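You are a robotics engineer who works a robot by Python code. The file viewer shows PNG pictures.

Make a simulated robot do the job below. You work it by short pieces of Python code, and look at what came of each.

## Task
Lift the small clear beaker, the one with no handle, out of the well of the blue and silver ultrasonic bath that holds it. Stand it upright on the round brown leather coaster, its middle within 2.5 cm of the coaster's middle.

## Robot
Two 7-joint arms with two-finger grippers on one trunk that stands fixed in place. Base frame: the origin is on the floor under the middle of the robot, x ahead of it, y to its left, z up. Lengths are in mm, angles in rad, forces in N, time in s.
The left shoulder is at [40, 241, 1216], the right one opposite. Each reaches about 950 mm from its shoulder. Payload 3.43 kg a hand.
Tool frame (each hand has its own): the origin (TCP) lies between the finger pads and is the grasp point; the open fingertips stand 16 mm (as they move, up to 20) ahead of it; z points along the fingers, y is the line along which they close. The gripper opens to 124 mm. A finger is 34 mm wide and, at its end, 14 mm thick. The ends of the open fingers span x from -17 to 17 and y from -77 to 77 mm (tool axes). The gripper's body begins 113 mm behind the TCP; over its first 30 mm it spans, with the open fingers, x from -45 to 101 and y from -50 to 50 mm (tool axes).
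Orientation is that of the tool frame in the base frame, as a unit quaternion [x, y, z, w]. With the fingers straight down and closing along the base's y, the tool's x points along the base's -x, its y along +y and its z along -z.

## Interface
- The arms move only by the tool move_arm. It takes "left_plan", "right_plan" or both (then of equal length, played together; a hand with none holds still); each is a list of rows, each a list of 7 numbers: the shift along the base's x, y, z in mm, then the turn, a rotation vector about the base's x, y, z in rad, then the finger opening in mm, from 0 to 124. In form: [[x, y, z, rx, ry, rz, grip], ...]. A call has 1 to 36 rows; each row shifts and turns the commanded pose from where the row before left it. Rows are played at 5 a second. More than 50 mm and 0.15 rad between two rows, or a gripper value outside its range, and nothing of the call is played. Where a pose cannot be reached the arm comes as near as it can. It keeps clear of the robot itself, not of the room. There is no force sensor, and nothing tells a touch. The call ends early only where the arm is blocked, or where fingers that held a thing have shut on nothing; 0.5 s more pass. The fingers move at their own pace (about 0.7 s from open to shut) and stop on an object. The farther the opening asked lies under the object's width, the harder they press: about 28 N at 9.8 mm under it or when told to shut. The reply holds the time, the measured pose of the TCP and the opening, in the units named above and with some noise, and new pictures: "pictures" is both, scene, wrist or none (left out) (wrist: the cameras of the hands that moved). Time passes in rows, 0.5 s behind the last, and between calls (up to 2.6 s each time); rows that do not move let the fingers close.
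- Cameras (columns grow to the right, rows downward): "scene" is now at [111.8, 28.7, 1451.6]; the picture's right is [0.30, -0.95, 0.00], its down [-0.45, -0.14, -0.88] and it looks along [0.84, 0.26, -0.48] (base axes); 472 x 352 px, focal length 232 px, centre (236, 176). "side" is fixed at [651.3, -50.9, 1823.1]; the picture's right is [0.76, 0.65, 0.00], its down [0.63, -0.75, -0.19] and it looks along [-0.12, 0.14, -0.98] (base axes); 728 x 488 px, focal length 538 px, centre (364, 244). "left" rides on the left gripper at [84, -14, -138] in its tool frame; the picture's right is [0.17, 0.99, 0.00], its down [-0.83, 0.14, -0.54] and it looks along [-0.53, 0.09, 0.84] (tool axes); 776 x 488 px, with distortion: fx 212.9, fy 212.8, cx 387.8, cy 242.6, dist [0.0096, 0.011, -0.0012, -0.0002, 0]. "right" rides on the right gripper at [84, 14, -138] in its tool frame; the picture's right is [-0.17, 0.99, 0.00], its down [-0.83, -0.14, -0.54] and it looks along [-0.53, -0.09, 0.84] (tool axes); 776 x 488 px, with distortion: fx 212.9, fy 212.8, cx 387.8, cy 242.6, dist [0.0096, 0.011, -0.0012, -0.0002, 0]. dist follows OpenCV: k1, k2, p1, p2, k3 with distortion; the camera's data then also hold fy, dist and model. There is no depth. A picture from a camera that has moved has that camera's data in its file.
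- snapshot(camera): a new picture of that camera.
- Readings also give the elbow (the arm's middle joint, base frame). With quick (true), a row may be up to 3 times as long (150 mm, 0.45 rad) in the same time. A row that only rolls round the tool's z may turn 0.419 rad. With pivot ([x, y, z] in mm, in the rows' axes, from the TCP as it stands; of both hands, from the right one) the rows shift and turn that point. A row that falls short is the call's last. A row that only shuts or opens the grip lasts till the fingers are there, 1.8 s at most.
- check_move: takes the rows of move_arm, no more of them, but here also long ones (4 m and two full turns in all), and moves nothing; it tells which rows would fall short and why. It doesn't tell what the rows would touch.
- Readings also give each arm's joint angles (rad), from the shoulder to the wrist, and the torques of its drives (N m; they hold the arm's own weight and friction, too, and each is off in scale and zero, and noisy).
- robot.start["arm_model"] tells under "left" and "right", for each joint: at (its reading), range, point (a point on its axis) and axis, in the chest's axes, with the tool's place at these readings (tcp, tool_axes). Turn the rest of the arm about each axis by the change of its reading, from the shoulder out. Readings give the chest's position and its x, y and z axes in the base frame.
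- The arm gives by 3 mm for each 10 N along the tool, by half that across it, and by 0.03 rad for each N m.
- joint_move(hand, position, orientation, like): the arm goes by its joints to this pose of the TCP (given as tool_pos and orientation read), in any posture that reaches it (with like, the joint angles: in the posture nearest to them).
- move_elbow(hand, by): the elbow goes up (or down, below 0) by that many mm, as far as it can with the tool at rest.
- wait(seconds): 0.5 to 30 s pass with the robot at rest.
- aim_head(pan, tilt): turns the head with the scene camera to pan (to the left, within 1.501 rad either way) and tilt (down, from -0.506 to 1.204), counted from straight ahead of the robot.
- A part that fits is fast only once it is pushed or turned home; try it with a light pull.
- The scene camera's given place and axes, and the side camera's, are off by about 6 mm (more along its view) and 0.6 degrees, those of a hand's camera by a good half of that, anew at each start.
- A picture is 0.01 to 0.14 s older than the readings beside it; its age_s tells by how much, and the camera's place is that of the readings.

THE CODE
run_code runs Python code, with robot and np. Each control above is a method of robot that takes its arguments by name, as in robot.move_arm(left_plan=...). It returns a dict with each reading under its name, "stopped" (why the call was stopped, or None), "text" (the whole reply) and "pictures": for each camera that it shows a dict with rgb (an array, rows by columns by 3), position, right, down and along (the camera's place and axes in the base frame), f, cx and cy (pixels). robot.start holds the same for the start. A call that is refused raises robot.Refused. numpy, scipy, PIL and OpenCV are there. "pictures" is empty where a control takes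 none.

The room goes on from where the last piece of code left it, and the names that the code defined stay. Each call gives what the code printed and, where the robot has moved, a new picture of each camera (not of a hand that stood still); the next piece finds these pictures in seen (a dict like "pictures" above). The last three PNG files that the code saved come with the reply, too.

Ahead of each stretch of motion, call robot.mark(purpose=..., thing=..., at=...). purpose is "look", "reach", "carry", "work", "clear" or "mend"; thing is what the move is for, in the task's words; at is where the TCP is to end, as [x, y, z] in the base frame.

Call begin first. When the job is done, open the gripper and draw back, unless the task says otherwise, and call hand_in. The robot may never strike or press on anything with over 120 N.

Request:
begin()

```text
The code runs in /workdir/runs/start0.
time_s: 0.0
left_tool_pos: [349.5, 225.0, 1128.5]
left_orientation: [-0.089, 0.996, -0.001, 0.0]
left_width: 123.6
left_joint angles: [1.801, 0.991, -1.292, 2.286, -2.004, 2.314, -2.443]
left_joint torques: [11.8, -1.39, 10.63, -2.56, -0.18, 0.09, -0.07]
left_elbow: [256.7, 531.4, 1275.9]
right_tool_pos: [326.5, -94.2, 1176.2]
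right_orientation: [-0.087, 0.996, 0.001, -0.001]
right_width: 123.9
right_joint angles: [1.943, 0.585, -1.295, 2.169, -1.815, 2.21, -2.416]
right_joint torques: [16.66, -0.32, 7.69, -2.53, -0.18, 0.3, 0.04]
right_elbow: [337.9, -415.6, 1342.4]
chest position: [0.2, -0.0, 1216.1]
chest axes: [[1.0, 0.0, 0.0], [0.0, 1.0, 0.0], [0.0, 0.0, 1.0]]
head pan, tilt: [0.302, 0.496]
at 0 s; pictures: scene, right, left, side
```

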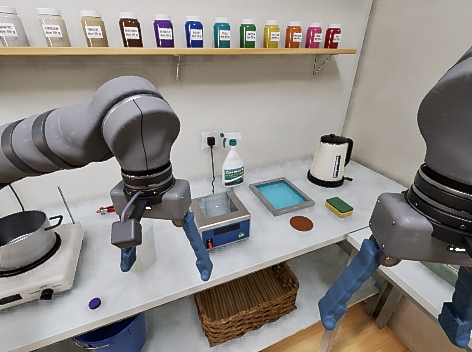

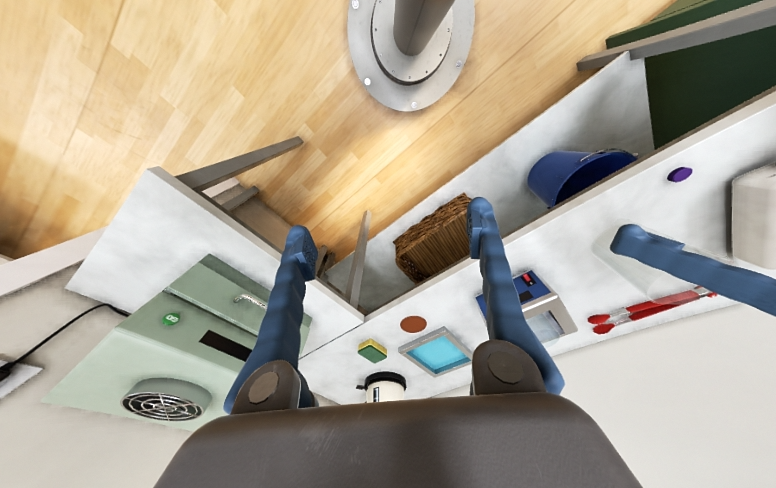

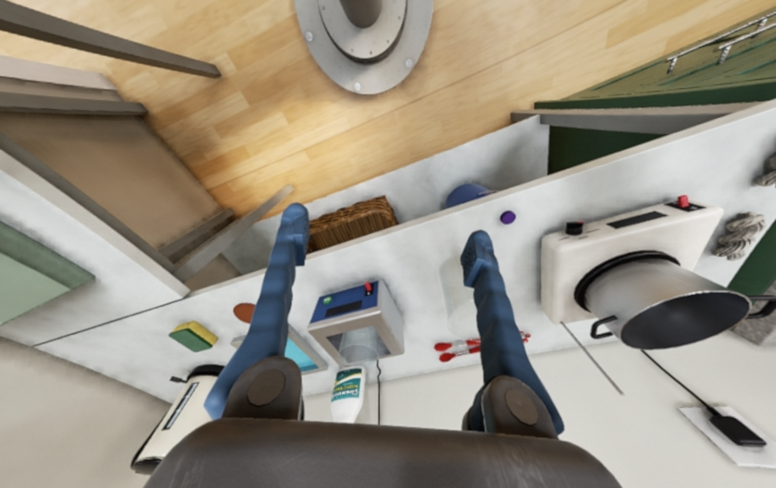

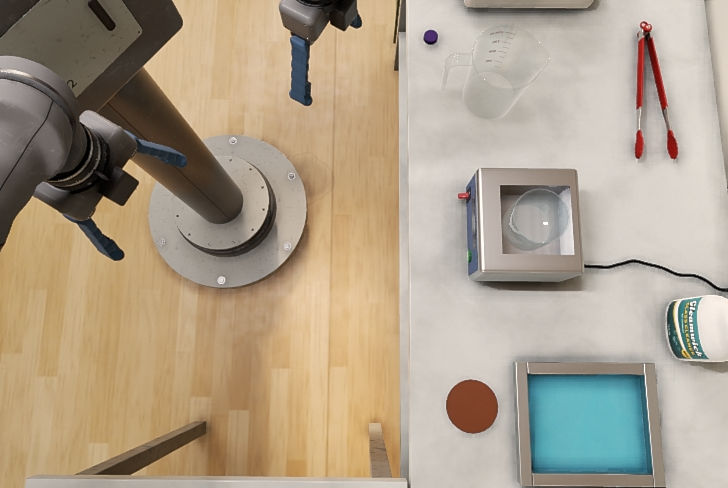

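```python
from PIL import Image
import cv2
S=robot.start
print(S.keys())
for k,v in S['pictures'].items():
    print(k,{a:b for a,b in v.items() if a!='rgb'})
print(S['arm_model'])
def crop(p,box,s,name):
    im=Image.fromarray(np.asarray(p['rgb']).astype(np.uint8)).crop(box)
    im=im.resize((im.width*s,im.height*s),Image.BICUBIC); im.save(name)
P=S['pictures']
crop(P['side'],(440,150,620,300),6,'a.png')
crop(P['scene'],(170,170,330,260),7,'b.png')
crop(P['left'],(290,270,430,390),7,'c.png')
```

```text
dict_keys(['stopped', 'text', 'time_s', 'left_tool_pos', 'left_orientation', 'left_width', 'left_joint angles', 'left_joint torques', 'left_elbow', 'right_tool_pos', 'right_orientation', 'right_width', 'right_joint angles', 'right_joint torques', 'right_elbow', 'chest position', 'chest axes', 'head pan, tilt', 'pictures', 'arm_model'])
scene {'position': array([ 111.8,   28.7, 1451.6]), 'right': array([ 0.2977, -0.9547,  0.    ]), 'down': array([-0.4539, -0.1415, -0.8797]), 'along': array([ 0.8398,  0.2619, -0.4755]), 'f': 232.2, 'cx': 236.0, 'cy': 176.0, 'age_s': 0.033}
right {'position': array([ 240.9,  -95.8, 1315.6]), 'right': array([-8.1e-03,  1.0e+00,  7.0e-04]), 'down': array([0.8431, 0.0064, 0.5377]), 'along': array([ 0.5377,  0.005 , -0.8431]), 'f': 212.9, 'cx': 387.8, 'cy': 242.6, 'fy': 212.8, 'dist': array([ 0.0096,  0.011 , -0.0012, -0.0002,  0.    ]), 'model': 'radial', 'age_s': 0.026}
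left {'position': array([ 269.6,  197. , 1266.7]), 'right': array([-0.338 ,  0.9412, -0.0016]), 'down': array([0.793 , 0.2857, 0.5382]), 'along': array([ 0.507 ,  0.1806, -0.8429]), 'f': 212.9, 'cx': 387.8, 'cy': 242.6, 'fy': 212.8, 'dist': array([ 0.0096,  0.011 , -0.0012, -0.0002,  0.    ]), 'model': 'radial', 'age_s': 0.032}
side {'position': array([ 651.3,  -50.9, 1823.1]), 'right': array([0.7641, 0.6451, 0.    ]), 'down': array([ 0.6334, -0.7502, -0.1896]), 'along': array([-0.1223,  0.1449, -0.9819]), 'f': 538.1, 'cx': 364.0, 'cy': 244.0, 'age_s': 0.111}
{'left': {'at': [1.80066, 0.991, -1.29137, 2.28603, -2.00399, 2.31431, -2.44381], 'range': [[-1.15192, 2.96706], [-0.40143, 2.56563], [-2.56563, 2.56563], [0.03491, 2.51327], [-2.86234, 2.86234], [-2.86234, 2.86234], [-3.00197, 3.00197]], 'point': [[40.0, 168.3, 0.0], [40.0, 241.2, 0.0], [98.6, 333.2, 13.7], [257.9, 531.2, 59.8], [305.9, 439.4, 99.6], [349.7, 225.4, 158.3], [349.7, 225.2, 103.3]], 'axis': [[0.0, -1.0, 0.0], [-0.2278, 0.0, 0.9737], [-0.5334, -0.8366, -0.1248], [0.4436, -0.1511, -0.8834], [-0.1939, 0.9462, -0.2592], [0.4294, 0.7532, 0.4983], [0.0007, 0.0021, 1.0]], 'slides': [False, False, False, False, False, False, False], 'tcp': [349.6, 224.8, -86.7], 'tool_axes': [[-0.984, -0.1785, 0.001], [-0.1784, 0.984, -0.0019], [-0.0007, -0.0021, -1.0]]}, 'right': {'at': [1.9422, 0.58469, -1.29434, 2.1691, -1.81444, 2.20924, -2.41484], 'range': [[-1.15192, 2.96706], [-0.40143, 2.56563], [-2.56563, 2.56563], [0.03491, 2.51327], [-2.86234, 2.86234], [-2.86234, 2.86234], [-3.00197, 3.00197]], 'point': [[40.0, -168.4, 0.0], [40.0, -241.3, 0.0], [125.4, -301.9, 33.2], [337.0, -418.4, 124.8], [352.2, -314.8, 161.7], [327.2, -94.5, 206.7], [327.1, -94.4, 151.7]], 'axis': [[0.0, -1.0, 0.0], [0.3629, 0.0, -0.9318], [0.777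, -0.552, 0.3026], [-0.4895, -0.2276, 0.8418], [-0.1106, 0.9737, 0.199], [-0.6799, 0.5382, -0.498], [-0.0014, 0.0022, -1.0]], 'slides': [False, False, False, False, False, False, False], 'tcp': [326.9, -94.0, -38.3], 'tool_axes': [[-0.9847, -0.174, 0.0009], [-0.174, 0.9847, 0.0024], [-0.0014, 0.0022, -1.0]]}}
at 0 s; pictures: a.png, b.png, c.png
```

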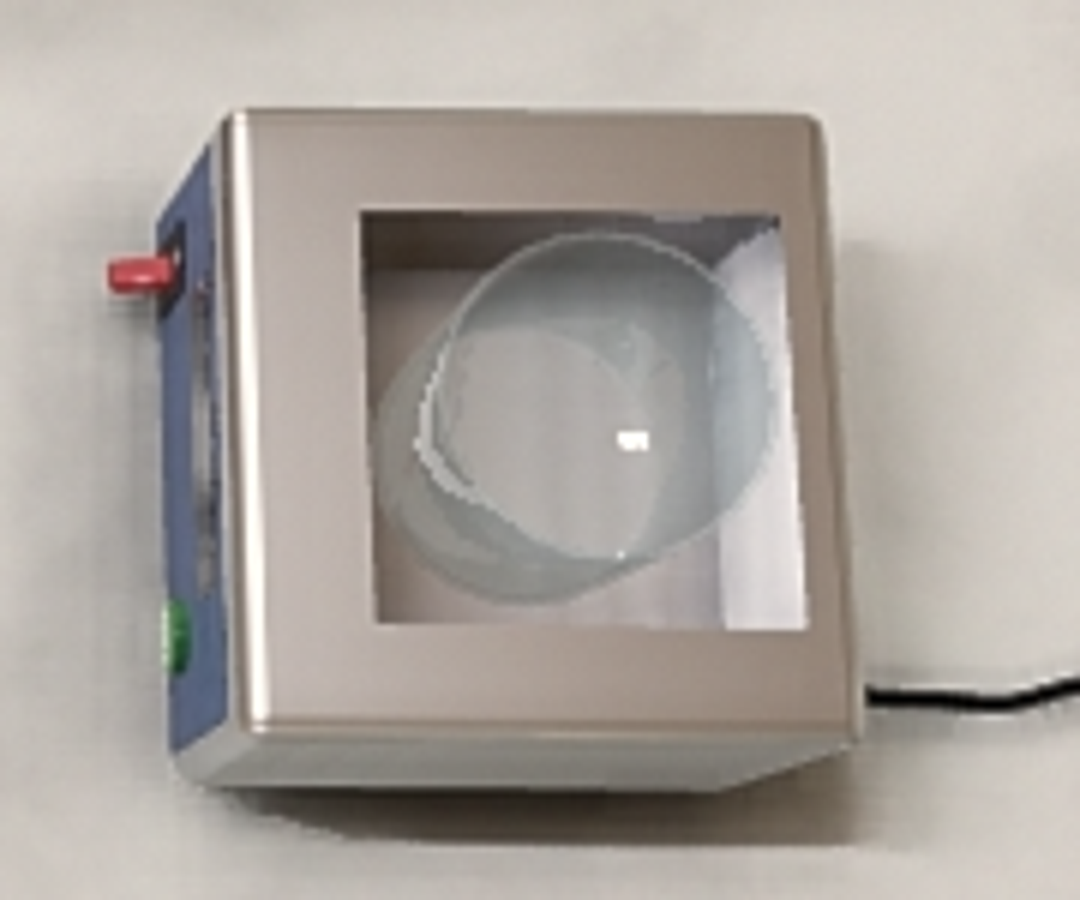

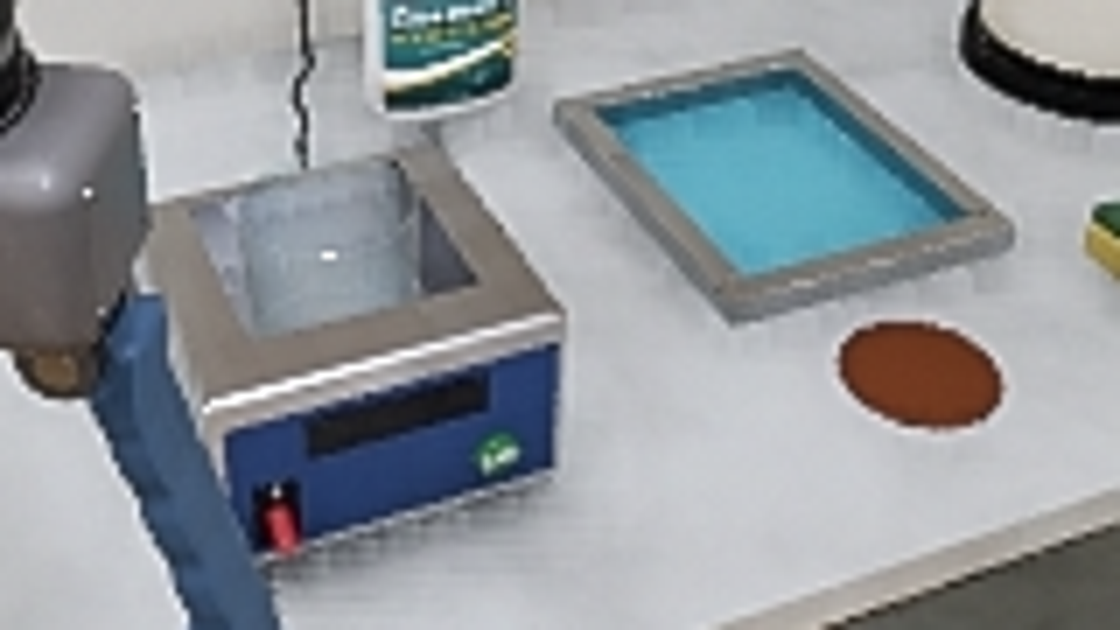

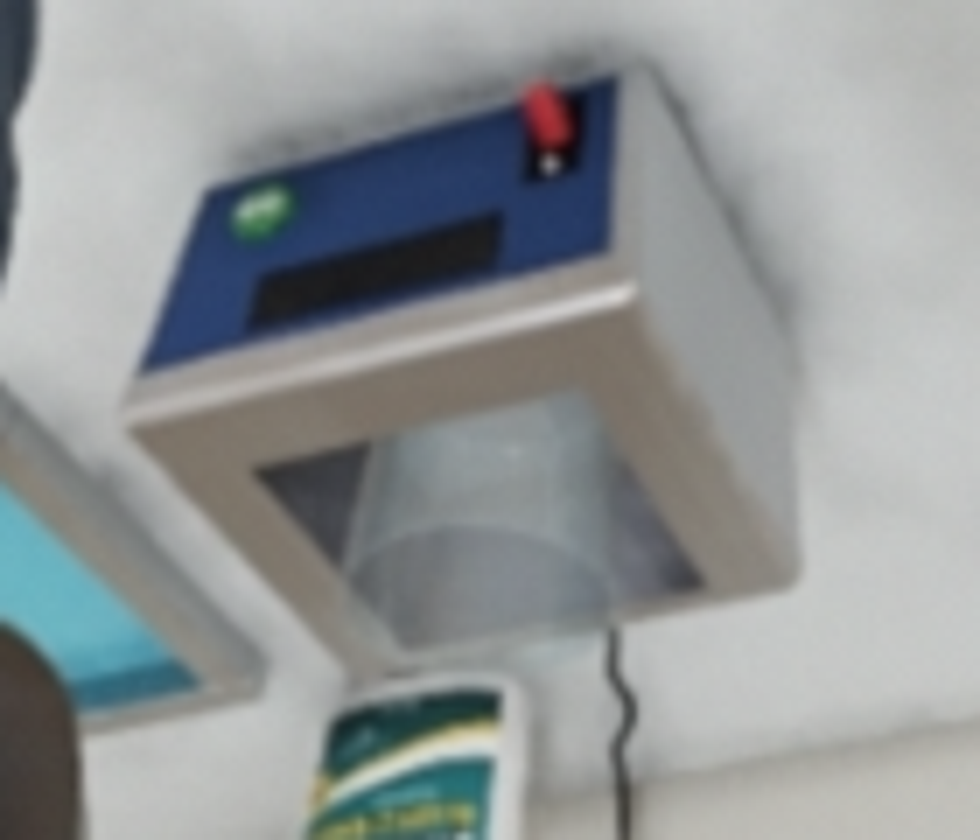

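```python
def ray(p,u,v):
    if 'dist' in p:
        K=np.array([[p['f'],0,p['cx']],[0,p['fy'],p['cy']],[0,0,1]])
        x,y=cv2.undistortPoints(np.array([[[u,v]]],float),K,np.array(p['dist'])).ravel()
    else:
        x,y=(u-p['cx'])/p['f'],(v-p['cy'])/p['f']
    d=np.array(p['along'])+x*np.array(p['right'])+y*np.array(p['down'])
    return np.array(p['position'],float),d/np.linalg.norm(d)
def proj(p,X):
    X=np.atleast_2d(X)-np.array(p['position'])
    c=np.stack([X@np.array(p['right']),X@np.array(p['down']),X@np.array(p['along'])],1)
    if 'dist' in p:
        K=np.array([[p['f'],0,p['cx']],[0,p['fy'],p['cy']],[0,0,1]])
        return cv2.projectPoints(c,np.zeros(3),np.zeros(3),K,np.array(p['dist']))[0][:,0]
    return np.stack([p['cx']+p['f']*c[:,0]/c[:,2],p['cy']+p['f']*c[:,1]/c[:,2]],1)
def tri(rs):
    A=np.zeros((3,3));b=np.zeros(3)
    for o,d in rs:
        M=np.eye(3)-np.outer(d,d);A+=M;b+=M@o
    X=np.linalg.solve(A,b)
    return X,[round(float(np.linalg.norm(np.cross(X-o,d))),1) for o,d in rs]
def onz(r,z):
    o,d=r;return o+d*(z-o[2])/d[2]
np.set_printoptions(precision=1,suppress=True)
sd=lambda u,v:ray(P['side'],440+u/6,150+v/6)
sc=lambda u,v:ray(P['scene'],170+u/7,170+v/7)
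lf=lambda u,v:ray(P['left'],290+u/7,270+v/7)
pts={'A':[(360,211),(247,340),(580,388)],'B':[(779,214),(188,208),(705,587)],'C':[(808,630),(398,160),(400,650)],'D':[(378,623),(478,284),(255,468)],
'red':[(112,275),(287,548),(535,88)],'green':[(172,636),(498,455),(262,210)]}
for k,v in pts.items():
    print(k,tri([sd(*v[0]),sc(*v[1]),lf(*v[2])]),tri([sd(*v[0]),sc(*v[1])]),tri([sd(*v[0]),lf(*v[2])]))
print('coaster',tri([ray(P['side'],472,406.5),sc(920,374),ray(P['right'],413.5,324)]))
print('purple',tri([ray(P['side'],431,37),ray(P['scene'],95,303),ray(P['right'],680,174),ray(P['left'],508,217)]))
crop(P['right'],(460,255,600,365),7,'a.png')
crop(P['side'],(430,360,530,450),8,'b.png')
```

```text
A (array([652.2, 298.4, 974.3]), [4.6, 3.1, 3.5]) (array([652.2, 298.4, 970.9]), [3.3, 3.3]) (array([652.8, 296.7, 976. ]), [3.7, 3.7])
B (array([740.1, 371.2, 975.3]), [4.5, 2.5, 3.2]) (array([740.6, 371.1, 972.4]), [3.1, 3.1]) (array([740.4, 369.7, 976.5]), [3.7, 3.7])
C (array([814.4, 282. , 976. ]), [4.2, 2.1, 2.8]) (array([814.6, 281.4, 974. ]), [3.0, 3.0]) (array([814.7, 280.9, 976.7]), [3.4, 3.4])
D (array([726.4, 210.8, 973.5]), [4.7, 2.3, 5.0]) (array([726.2, 209.6, 970.3]), [2.6, 2.6]) (array([726.7, 210.1, 975.5]), [4.6, 4.6])
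red (array([608.4, 264.8, 897.4]), [3.2, 3.3, 3.7]) (array([608.1, 265.2, 893.1]), [2.3, 2.3]) (array([609. , 263.3, 900.5]), [2.8, 2.8])
green (array([689.5, 189.5, 903.1]), [3.6, 2.9, 4.8]) (array([689.2, 188.6, 899.2]), [1.8, 1.8]) (array([689.8, 188.8, 906.1]), [3.8, 3.8])
coaster (array([857.3,  -4.8, 860.9]), [1.8, 2.5, 2.2])
purple (array([365. , 495.3, 863. ]), [3.0, 3.1, 2.5, 3.6])
at 0 s; pictures: a.png, b.png
```

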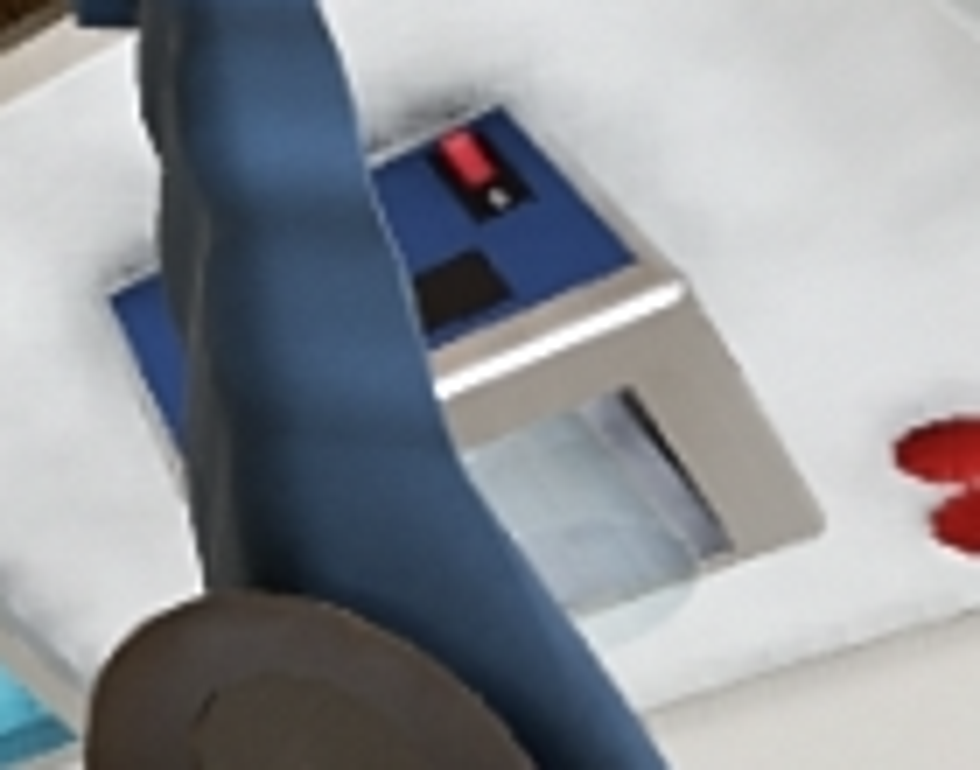

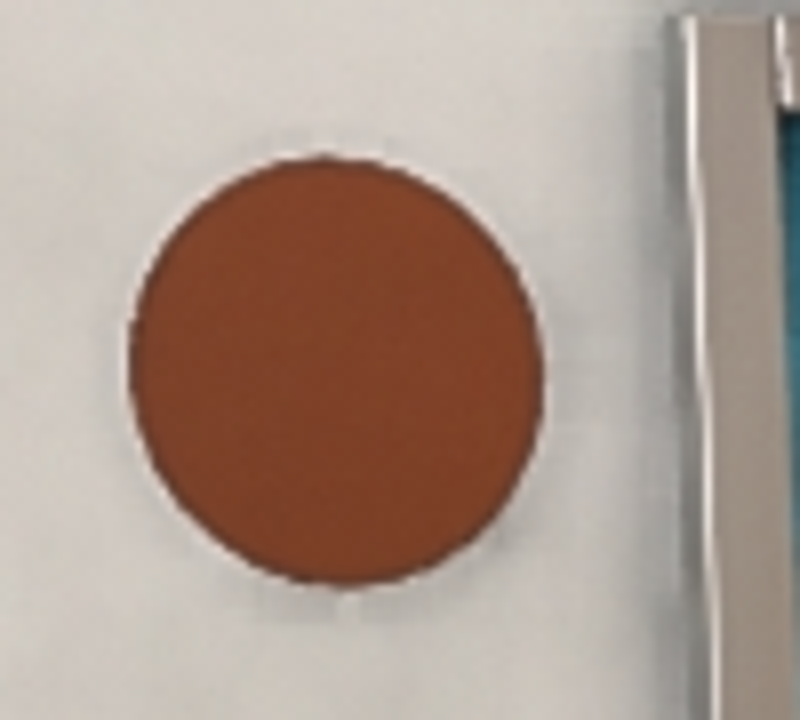

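```python
def avg(cam,n=8):
    ps=[robot.snapshot(camera=cam)['pictures'][cam] for i in range(n)]
    p=dict(ps[-1]); p['rgb']=np.mean([np.asarray(q['rgb'],float) for q in ps],0)
    for k in ['position','right','down','along']:
        p[k]=np.mean([q[k] for q in ps],0)
    return p
A0={c:avg(c) for c in ['side','scene','left','right']}
def crop2(p,box,s,name=None,lo=None,hi=None):
    a=np.asarray(p['rgb'],np.float32)[box[1]:box[3],box[0]:box[2]]
    a=cv2.resize(a,None,fx=s,fy=s,interpolation=cv2.INTER_CUBIC)
    if lo is not None: a=(a-lo)/(hi-lo)*255
    a=np.ascontiguousarray(np.clip(a,0,255).astype(np.uint8))
    if name: Image.fromarray(a).save(name)
    return a
crop2(A0['scene'],(190,180,250,230),16,'a.png',80,220)
crop2(A0['left'],(320,315,400,380),12,'b.png',80,210)
crop2(A0['right'],(515,300,580,360),14,'c.png',120,240)
```

```text
at 0 s; pictures: a.png, b.png, c.png
```

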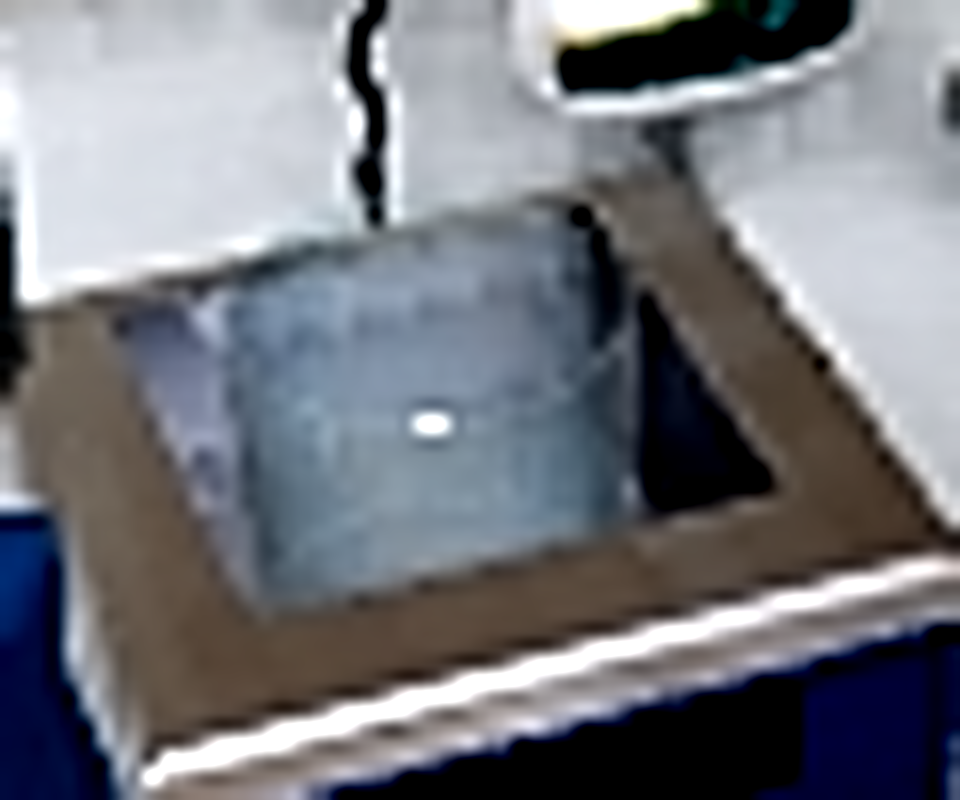

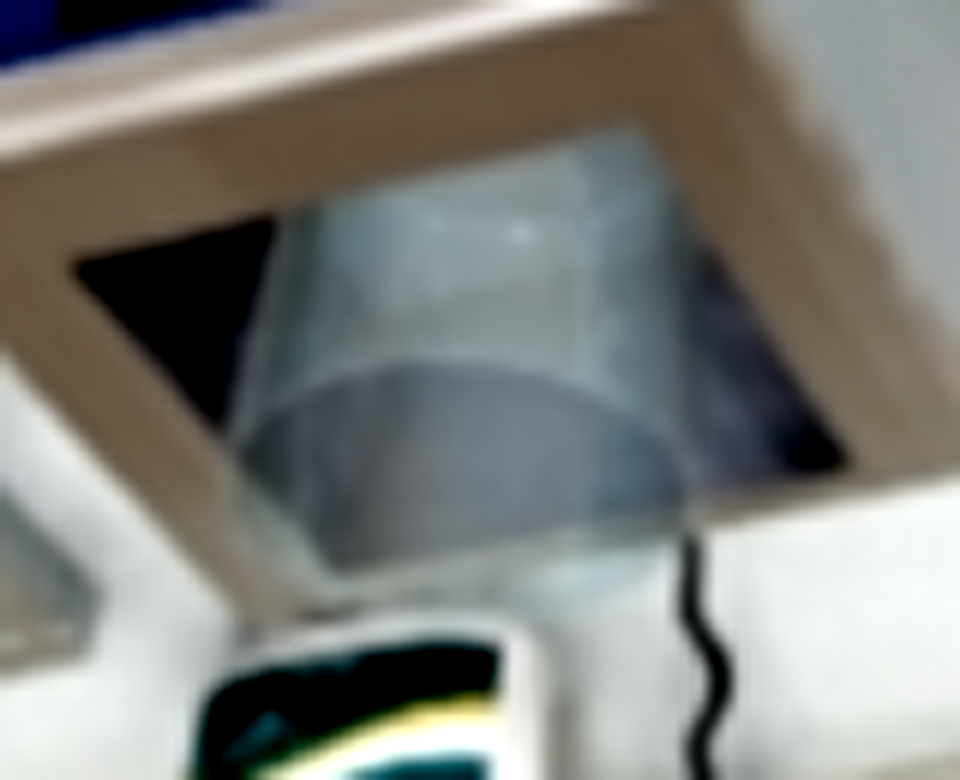

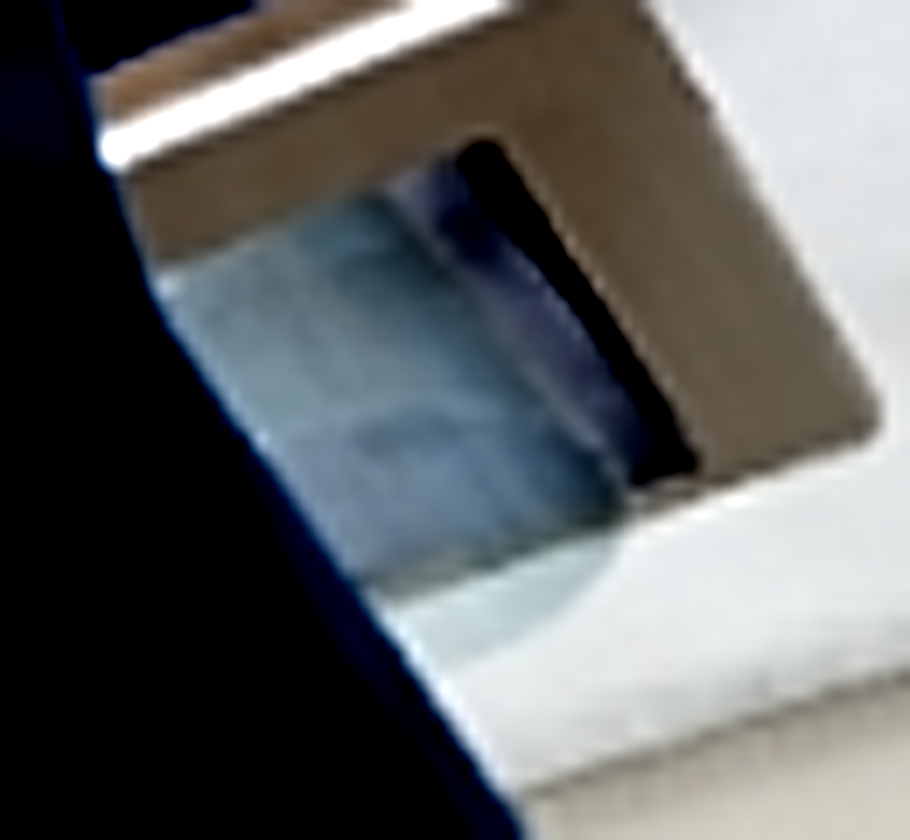

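```python
from scipy.optimize import least_squares
from scipy.spatial.transform import Rotation as R
def adj(p,x):
    q=dict(p); r=R.from_rotvec(x[3:6])
    q['position']=np.array(p['position'])+x[:3]
    for k in ['right','down','along']: q[k]=r.apply(np.array(p[k]))
    return q
U=lambda o,s:(lambda L:np.array(o)+np.array(L,float)/s)
uS=U((440,150),6);uC=U((190,180),16);uL=U((320,315),12);uR=U((515,300),14)
obs={'side':dict(A=uS((360,211)),B=uS((779,214)),C=uS((808,630)),D=uS((378,623)),co=np.array([430+336/8,360+371/8]),pu=np.array([431,37.])),
'scene':dict(A=uC((262,622)),B=uC((108,315)),C=uC((590,200)),D=uC((782,490)),co=np.array([170+920/7,170+374/7]),pu=np.array([95,303.])),
'left':dict(A=uL((632,122)),B=uL((858,468)),C=uL((335,578)),D=uL((68,262)),pu=np.array([508,217.])),
'right':dict(A=uR((490,135)),B=uR((703,470)),co=np.array([413.5,324]),pu=np.array([680,174.]))}
rim={'side':uS([(600,231),(520,249),(465,303),(690,255),(755,325),(780,400),(765,475),(715,535),(640,561)]),
'left':uL([(430,360),(330,378),(250,430),(560,382),(650,430),(690,500),(640,590),(560,618),(222,490)]),
'right':uR([(420,408),(300,425),(520,420),(625,510),(580,595),(480,655)]),
'scene':uC([(430,422),(560,385),(620,335),(300,410),(215,320)])}
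cams=list(obs)
def model(x):
    c=x[0:3];a=x[3];w=x[4]/2
    e1=np.array([np.cos(a),np.sin(a),0]);e2=np.array([-np.sin(a),np.cos(a),0])
    return dict(A=c-w*e1+w*e2,B=c+w*e1+w*e2,C=c+w*e1-w*e2,D=c-w*e1-w*e2,co=x[9:12],pu=x[12:15])
def res(x):
    m=model(x);r=[]
    for i,c in enumerate(cams):
        d=x[15+6*i:21+6*i];q=adj(A0[c],d);s=1 if c in('side','scene') else .55
        r+=list(d[:3]/(4*s))+list(d[3:]/(0.006*s))
        for k,uv in obs[c].items(): r+=list((proj(q,m[k])[0]-uv)/(0.4 if k in 'ABCD' else 1))
        th=np.linspace(0,2*np.pi,720)
        cir=proj(q,x[5:8]+x[8]*np.stack([np.cos(th),np.sin(th),0*th],1))
        for uv in rim[c]:
            j=np.argmin(np.linalg.norm(cir-uv,axis=1));t=cir[(j+1)%719]-cir[(j-1)%719];t/=np.linalg.norm(t)
            e=uv-cir[j]; r.append((t[0]*e[1]-t[1]*e[0])/0.6)
    return np.array(r)
x0=np.r_[733,290,974,0.7,115,733,290,990,43,857,-5,860,365,495,863,np.zeros(24)]
so=least_squares(res,x0,x_scale='jac');X0=so.x
np.set_printoptions(precision=3,suppress=True)
print(X0[:15],so.cost);print(X0[15:].reshape(4,6))
print(np.sqrt(np.diag(np.linalg.inv(so.jac.T@so.jac)))[:15])
AC={c:adj(A0[c],X0[15+6*i:21+6*i]) for i,c in enumerate(cams)}
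crop2(A0['side'],(490,175,585,265),11,'a.png',70,220)
```

```text
[735.371 291.675 970.758   0.698 116.17  735.29  291.352 996.874  44.552
 860.114  -2.74  861.223 364.789 494.378 864.649] 16.16116957442399
[[ 0.75  -0.042  2.22   0.003 -0.002  0.004]
 [ 2.867  0.647 -0.802 -0.001  0.002 -0.001]
 [-2.018 -1.285 -2.086 -0.     0.004 -0.003]
 [ 0.924  1.102  1.657  0.001 -0.003  0.001]]
[3.794 2.637 3.429 0.004 0.876 3.75  2.625 3.24  0.412 5.112 2.611 5.801
 2.442 5.468 5.988]
at 0 s; pictures: a.png
```

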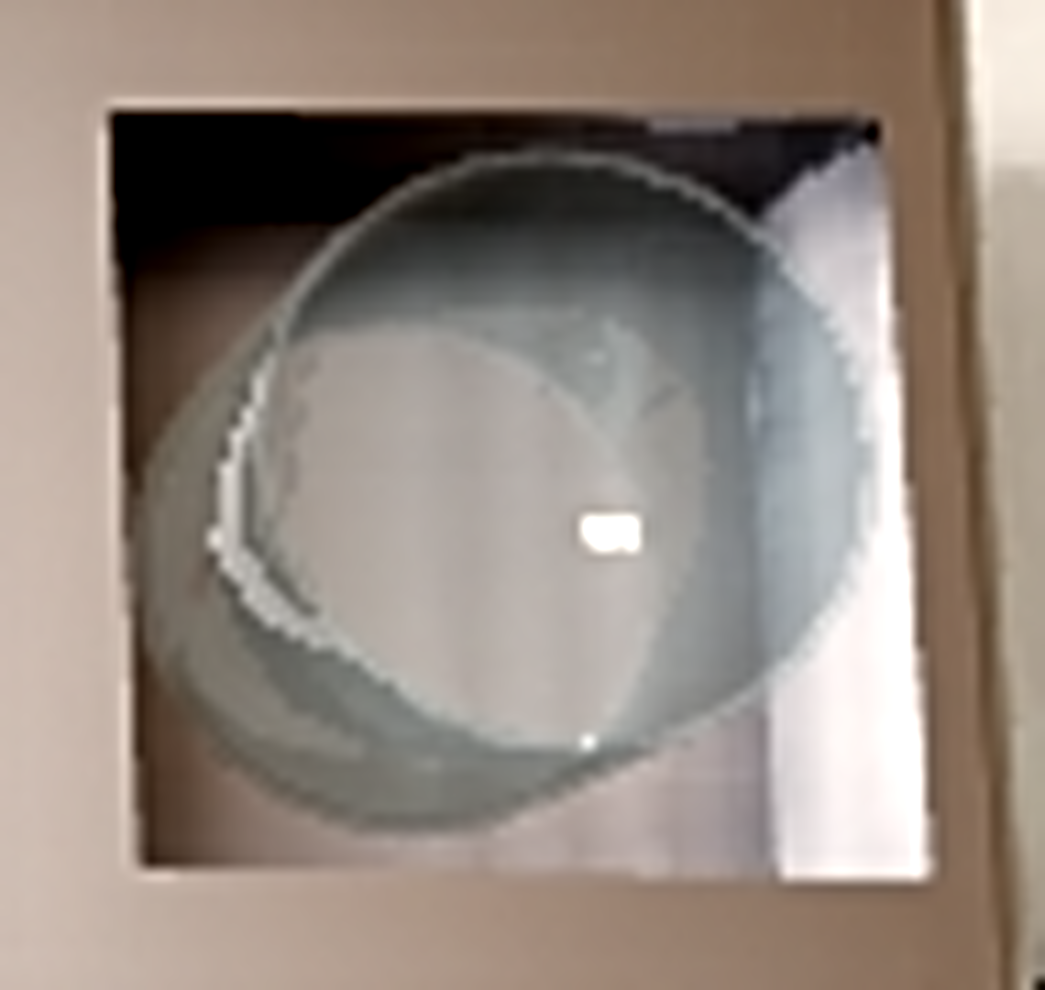

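```python
u2=U((490,175),11)
m=model(X0)
def zfit(p,xy,uv):
    zs=np.arange(820,1010,0.25);e=np.linalg.norm(proj(p,np.c_[np.tile(xy,(len(zs),1)),zs])-uv,axis=1);return zs[e.argmin()],e.min()
print('floor B',zfit(AC['side'],m['B'][:2],u2((755,228))))
for z in [870,875,880,885,890,895]:
    print(z,[round(np.linalg.norm(onz(ray(AC['side'],*u2(q)),z)[:2]-X0[5:7]),1) for q in [(135,540),(170,680),(270,785),(410,832),(520,805),(150,450)]])
sp=onz(ray(AC['side'],*u2((208,542))),997)-X0[5:8];print('spout',sp,np.linalg.norm(sp),np.degrees(np.arctan2(sp[1],sp[0])))
for q in [(228,108),(822,115),(862,738),(245,735)]:
    print(onz(ray(AC['side'],*uS(q)),970))
crop2(A0['side'],(50,100,210,275),6,'a.png')
crop2(A0['side'],(260,0,380,120),8,'b.png')
crop2(A0['scene'],(100,170,230,295),8,'c.png')
```

```text
floor B (np.float64(915.5), np.float64(0.9599267511246754))
870 [np.float64(33.7), np.float64(26.2), np.float64(27.1), np.float64(35.8), np.float64(42.6), np.float64(40.9)]
875 [np.float64(34.3), np.float64(27.8), np.float64(28.5), np.float64(36.1), np.float64(42.1), np.float64(40.9)]
880 [np.float64(35.1), np.float64(29.5), np.float64(30.0), np.float64(36.5), np.float64(41.6), np.float64(40.9)]
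885 [np.float64(35.9), np.float64(31.1), np.float64(31.5), np.float64(37.0), np.float64(41.2), np.float64(41.1)]
890 [np.float64(36.8), np.float64(32.8), np.float64(33.0), np.float64(37.5), np.float64(40.9), np.float64(41.3)]
895 [np.float64(37.7), np.float64(34.4), np.float64(34.5), np.float64(38.2), np.float64(40.7), np.float64(41.6)]
spout [-31.414 -45.101   0.126] 54.96315404511133 -124.85809218630958
[607.754 298.954 970.   ]
[734.627 404.521 970.   ]
[845.811 270.076 970.   ]
[719.593 163.615 970.   ]
at 0 s; pictures: a.png, b.png, c.png
```

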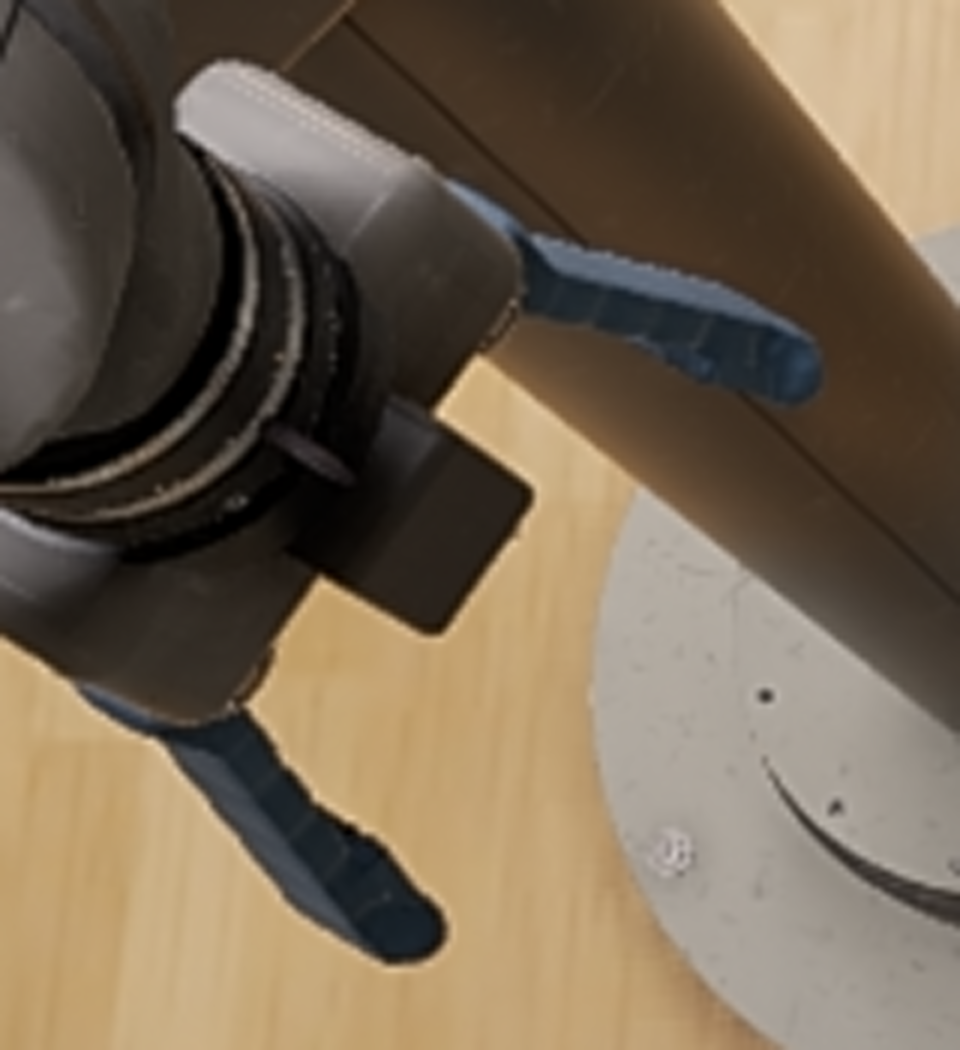

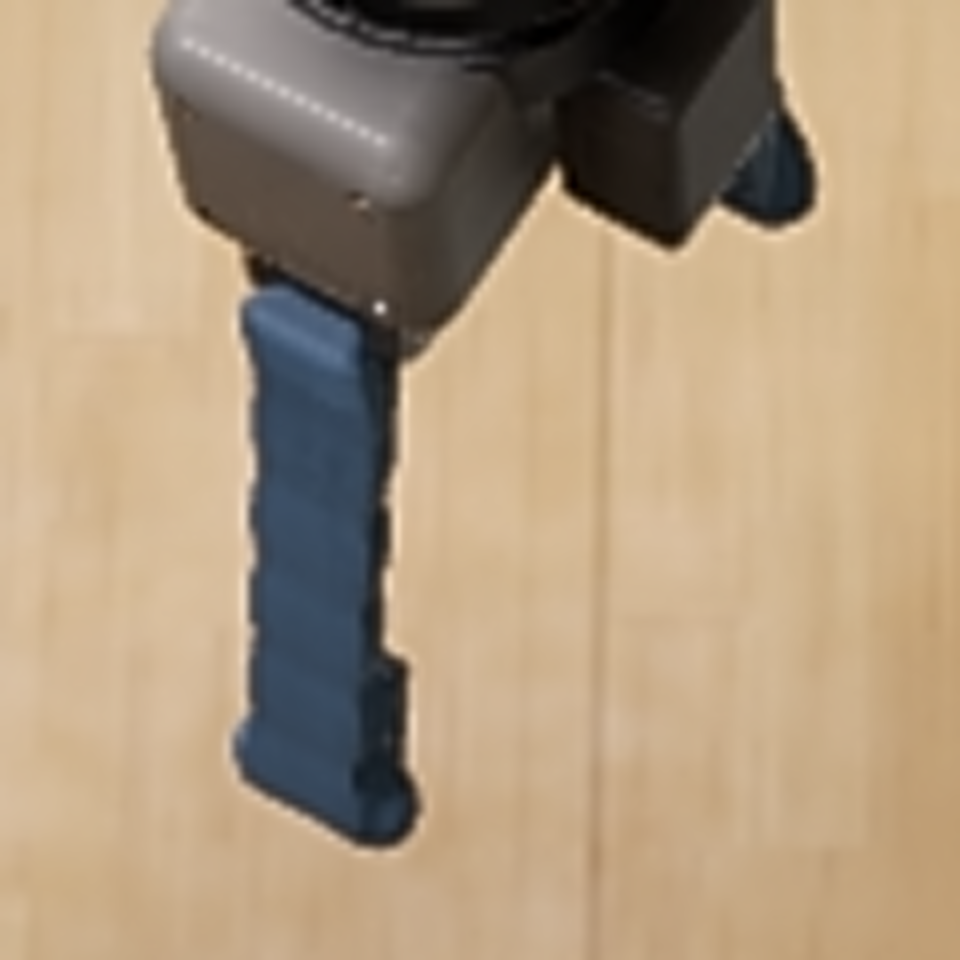

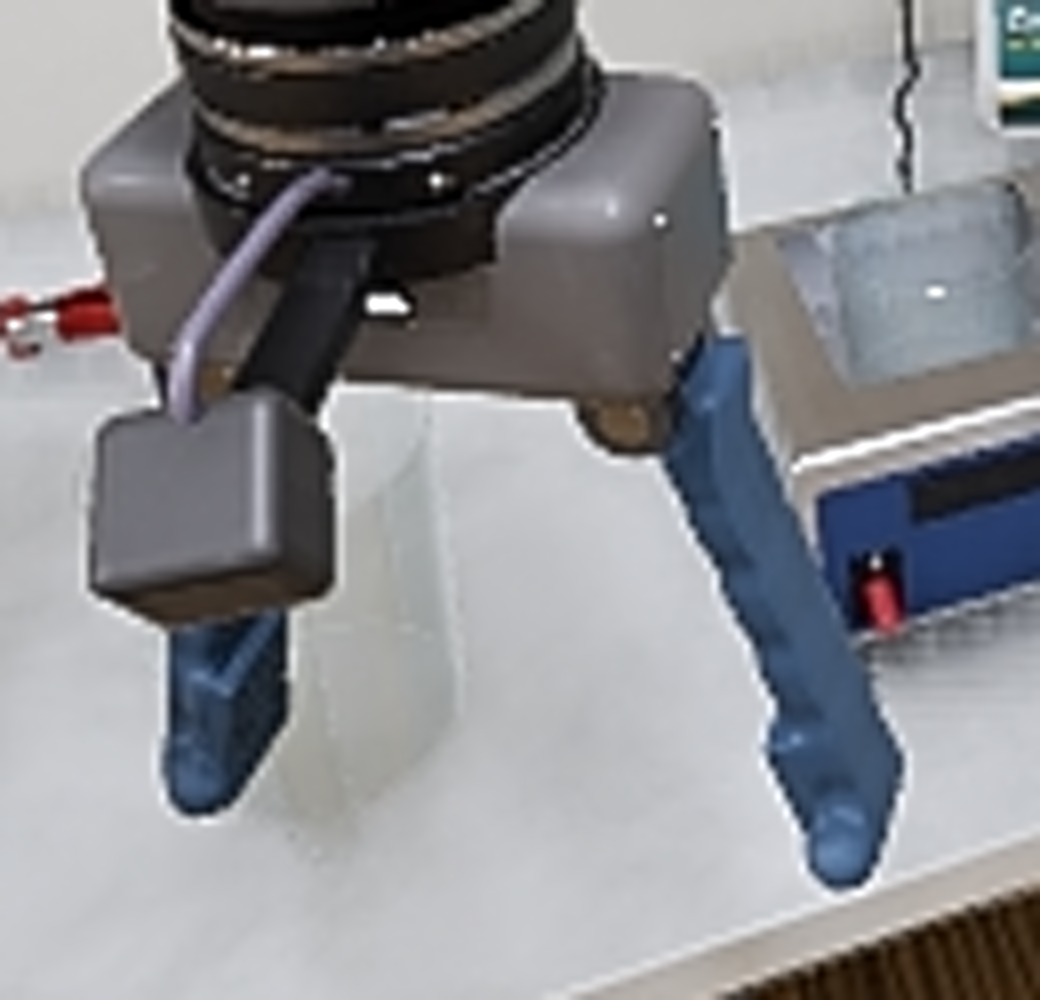

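```python
def toolcam(p,pos,q):
    r=R.from_quat(q).inv();t=dict(p);t['position']=r.apply(np.array(p['position'])-pos)
    for k in ['right','down','along']: t[k]=r.apply(np.array(p[k]))
    return t
crop2(A0['right'],(270,185,520,310),5,'a.png',0,180)
crop2(A0['left'],(260,190,520,310),5,'b.png',0,180)
crop2(A0['scene'],(305,225,472,352),7,'c.png',0,180)
def ori(az,lean):
    return R.from_euler('z',az,degrees=True)*R.from_euler('y',-lean,degrees=True)*R.from_quat([0,1,0,0])
print(ori(0,45).as_matrix())
p0=np.array(S['left_tool_pos']);r0=R.from_quat(S['left_orientation'])
def rows_from(p,r,wps):
    out=[]
    for (q,s,g) in wps:
        out.append([*map(float,np.array(q)-p),*map(float,(s*r.inv()).as_rotvec()),float(g)]);p=np.array(q,float);r=s
    return out
for lean in [0,15,25,30,35,40,45,50]:
    rows=rows_from(p0,r0,[((735,291,1060),ori(3,lean),110),((735,291,995),ori(3,lean),110),((735,291,1080),ori(3,lean),110),((860,-3,1040),ori(-16,lean),110),((860,-3,935),ori(-16,lean),110)])
    print(lean,robot.check_move(left_plan=rows)['text'])
```

```text
[[-0.707  0.     0.707]
 [ 0.     1.     0.   ]
 [-0.707  0.    -0.707]]
0 left hand would fall short: row 1, 2, 3, 4, 5 (row 1: joint 7 at its end (1 is at the shoulder); short by 121.0 mm and 0.052 rad; no clear posture reaches the last pose from here)
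15 left hand would fall short: row 1, 3, 4, 5 (row 1: joint 7 at its end (1 is at the shoulder); short by 15.0 mm and 0.017 rad; no clear posture reaches the last pose from here)
25 left hand would fall short: row 4, 5 (row 4: joint 7 at its end (1 is at the shoulder); short by 163.0 mm and 0.175 rad; no clear posture reaches the last pose from here)
30 left hand would fall short: row 4, 5 (row 4: joint 7 at its end (1 is at the shoulder); short by 101.0 mm and 0.105 rad; no clear posture reaches the last pose from here)
35 left hand would fall short: row 4, 5 (row 4: joint 7 at its end (1 is at the shoulder); short by 52.0 mm and 0.07 rad; no clear posture reaches the last pose from here)
40 left hand would fall short: row 4, 5 (row 4: joint 7 at its end (1 is at the shoulder); short by 17.0 mm and 0.017 rad; no clear posture reaches the last pose from here)
45 every row is in reach
50 every row is in reach
at 0 s; pictures: scene, side, a.png, b.png, c.png
```

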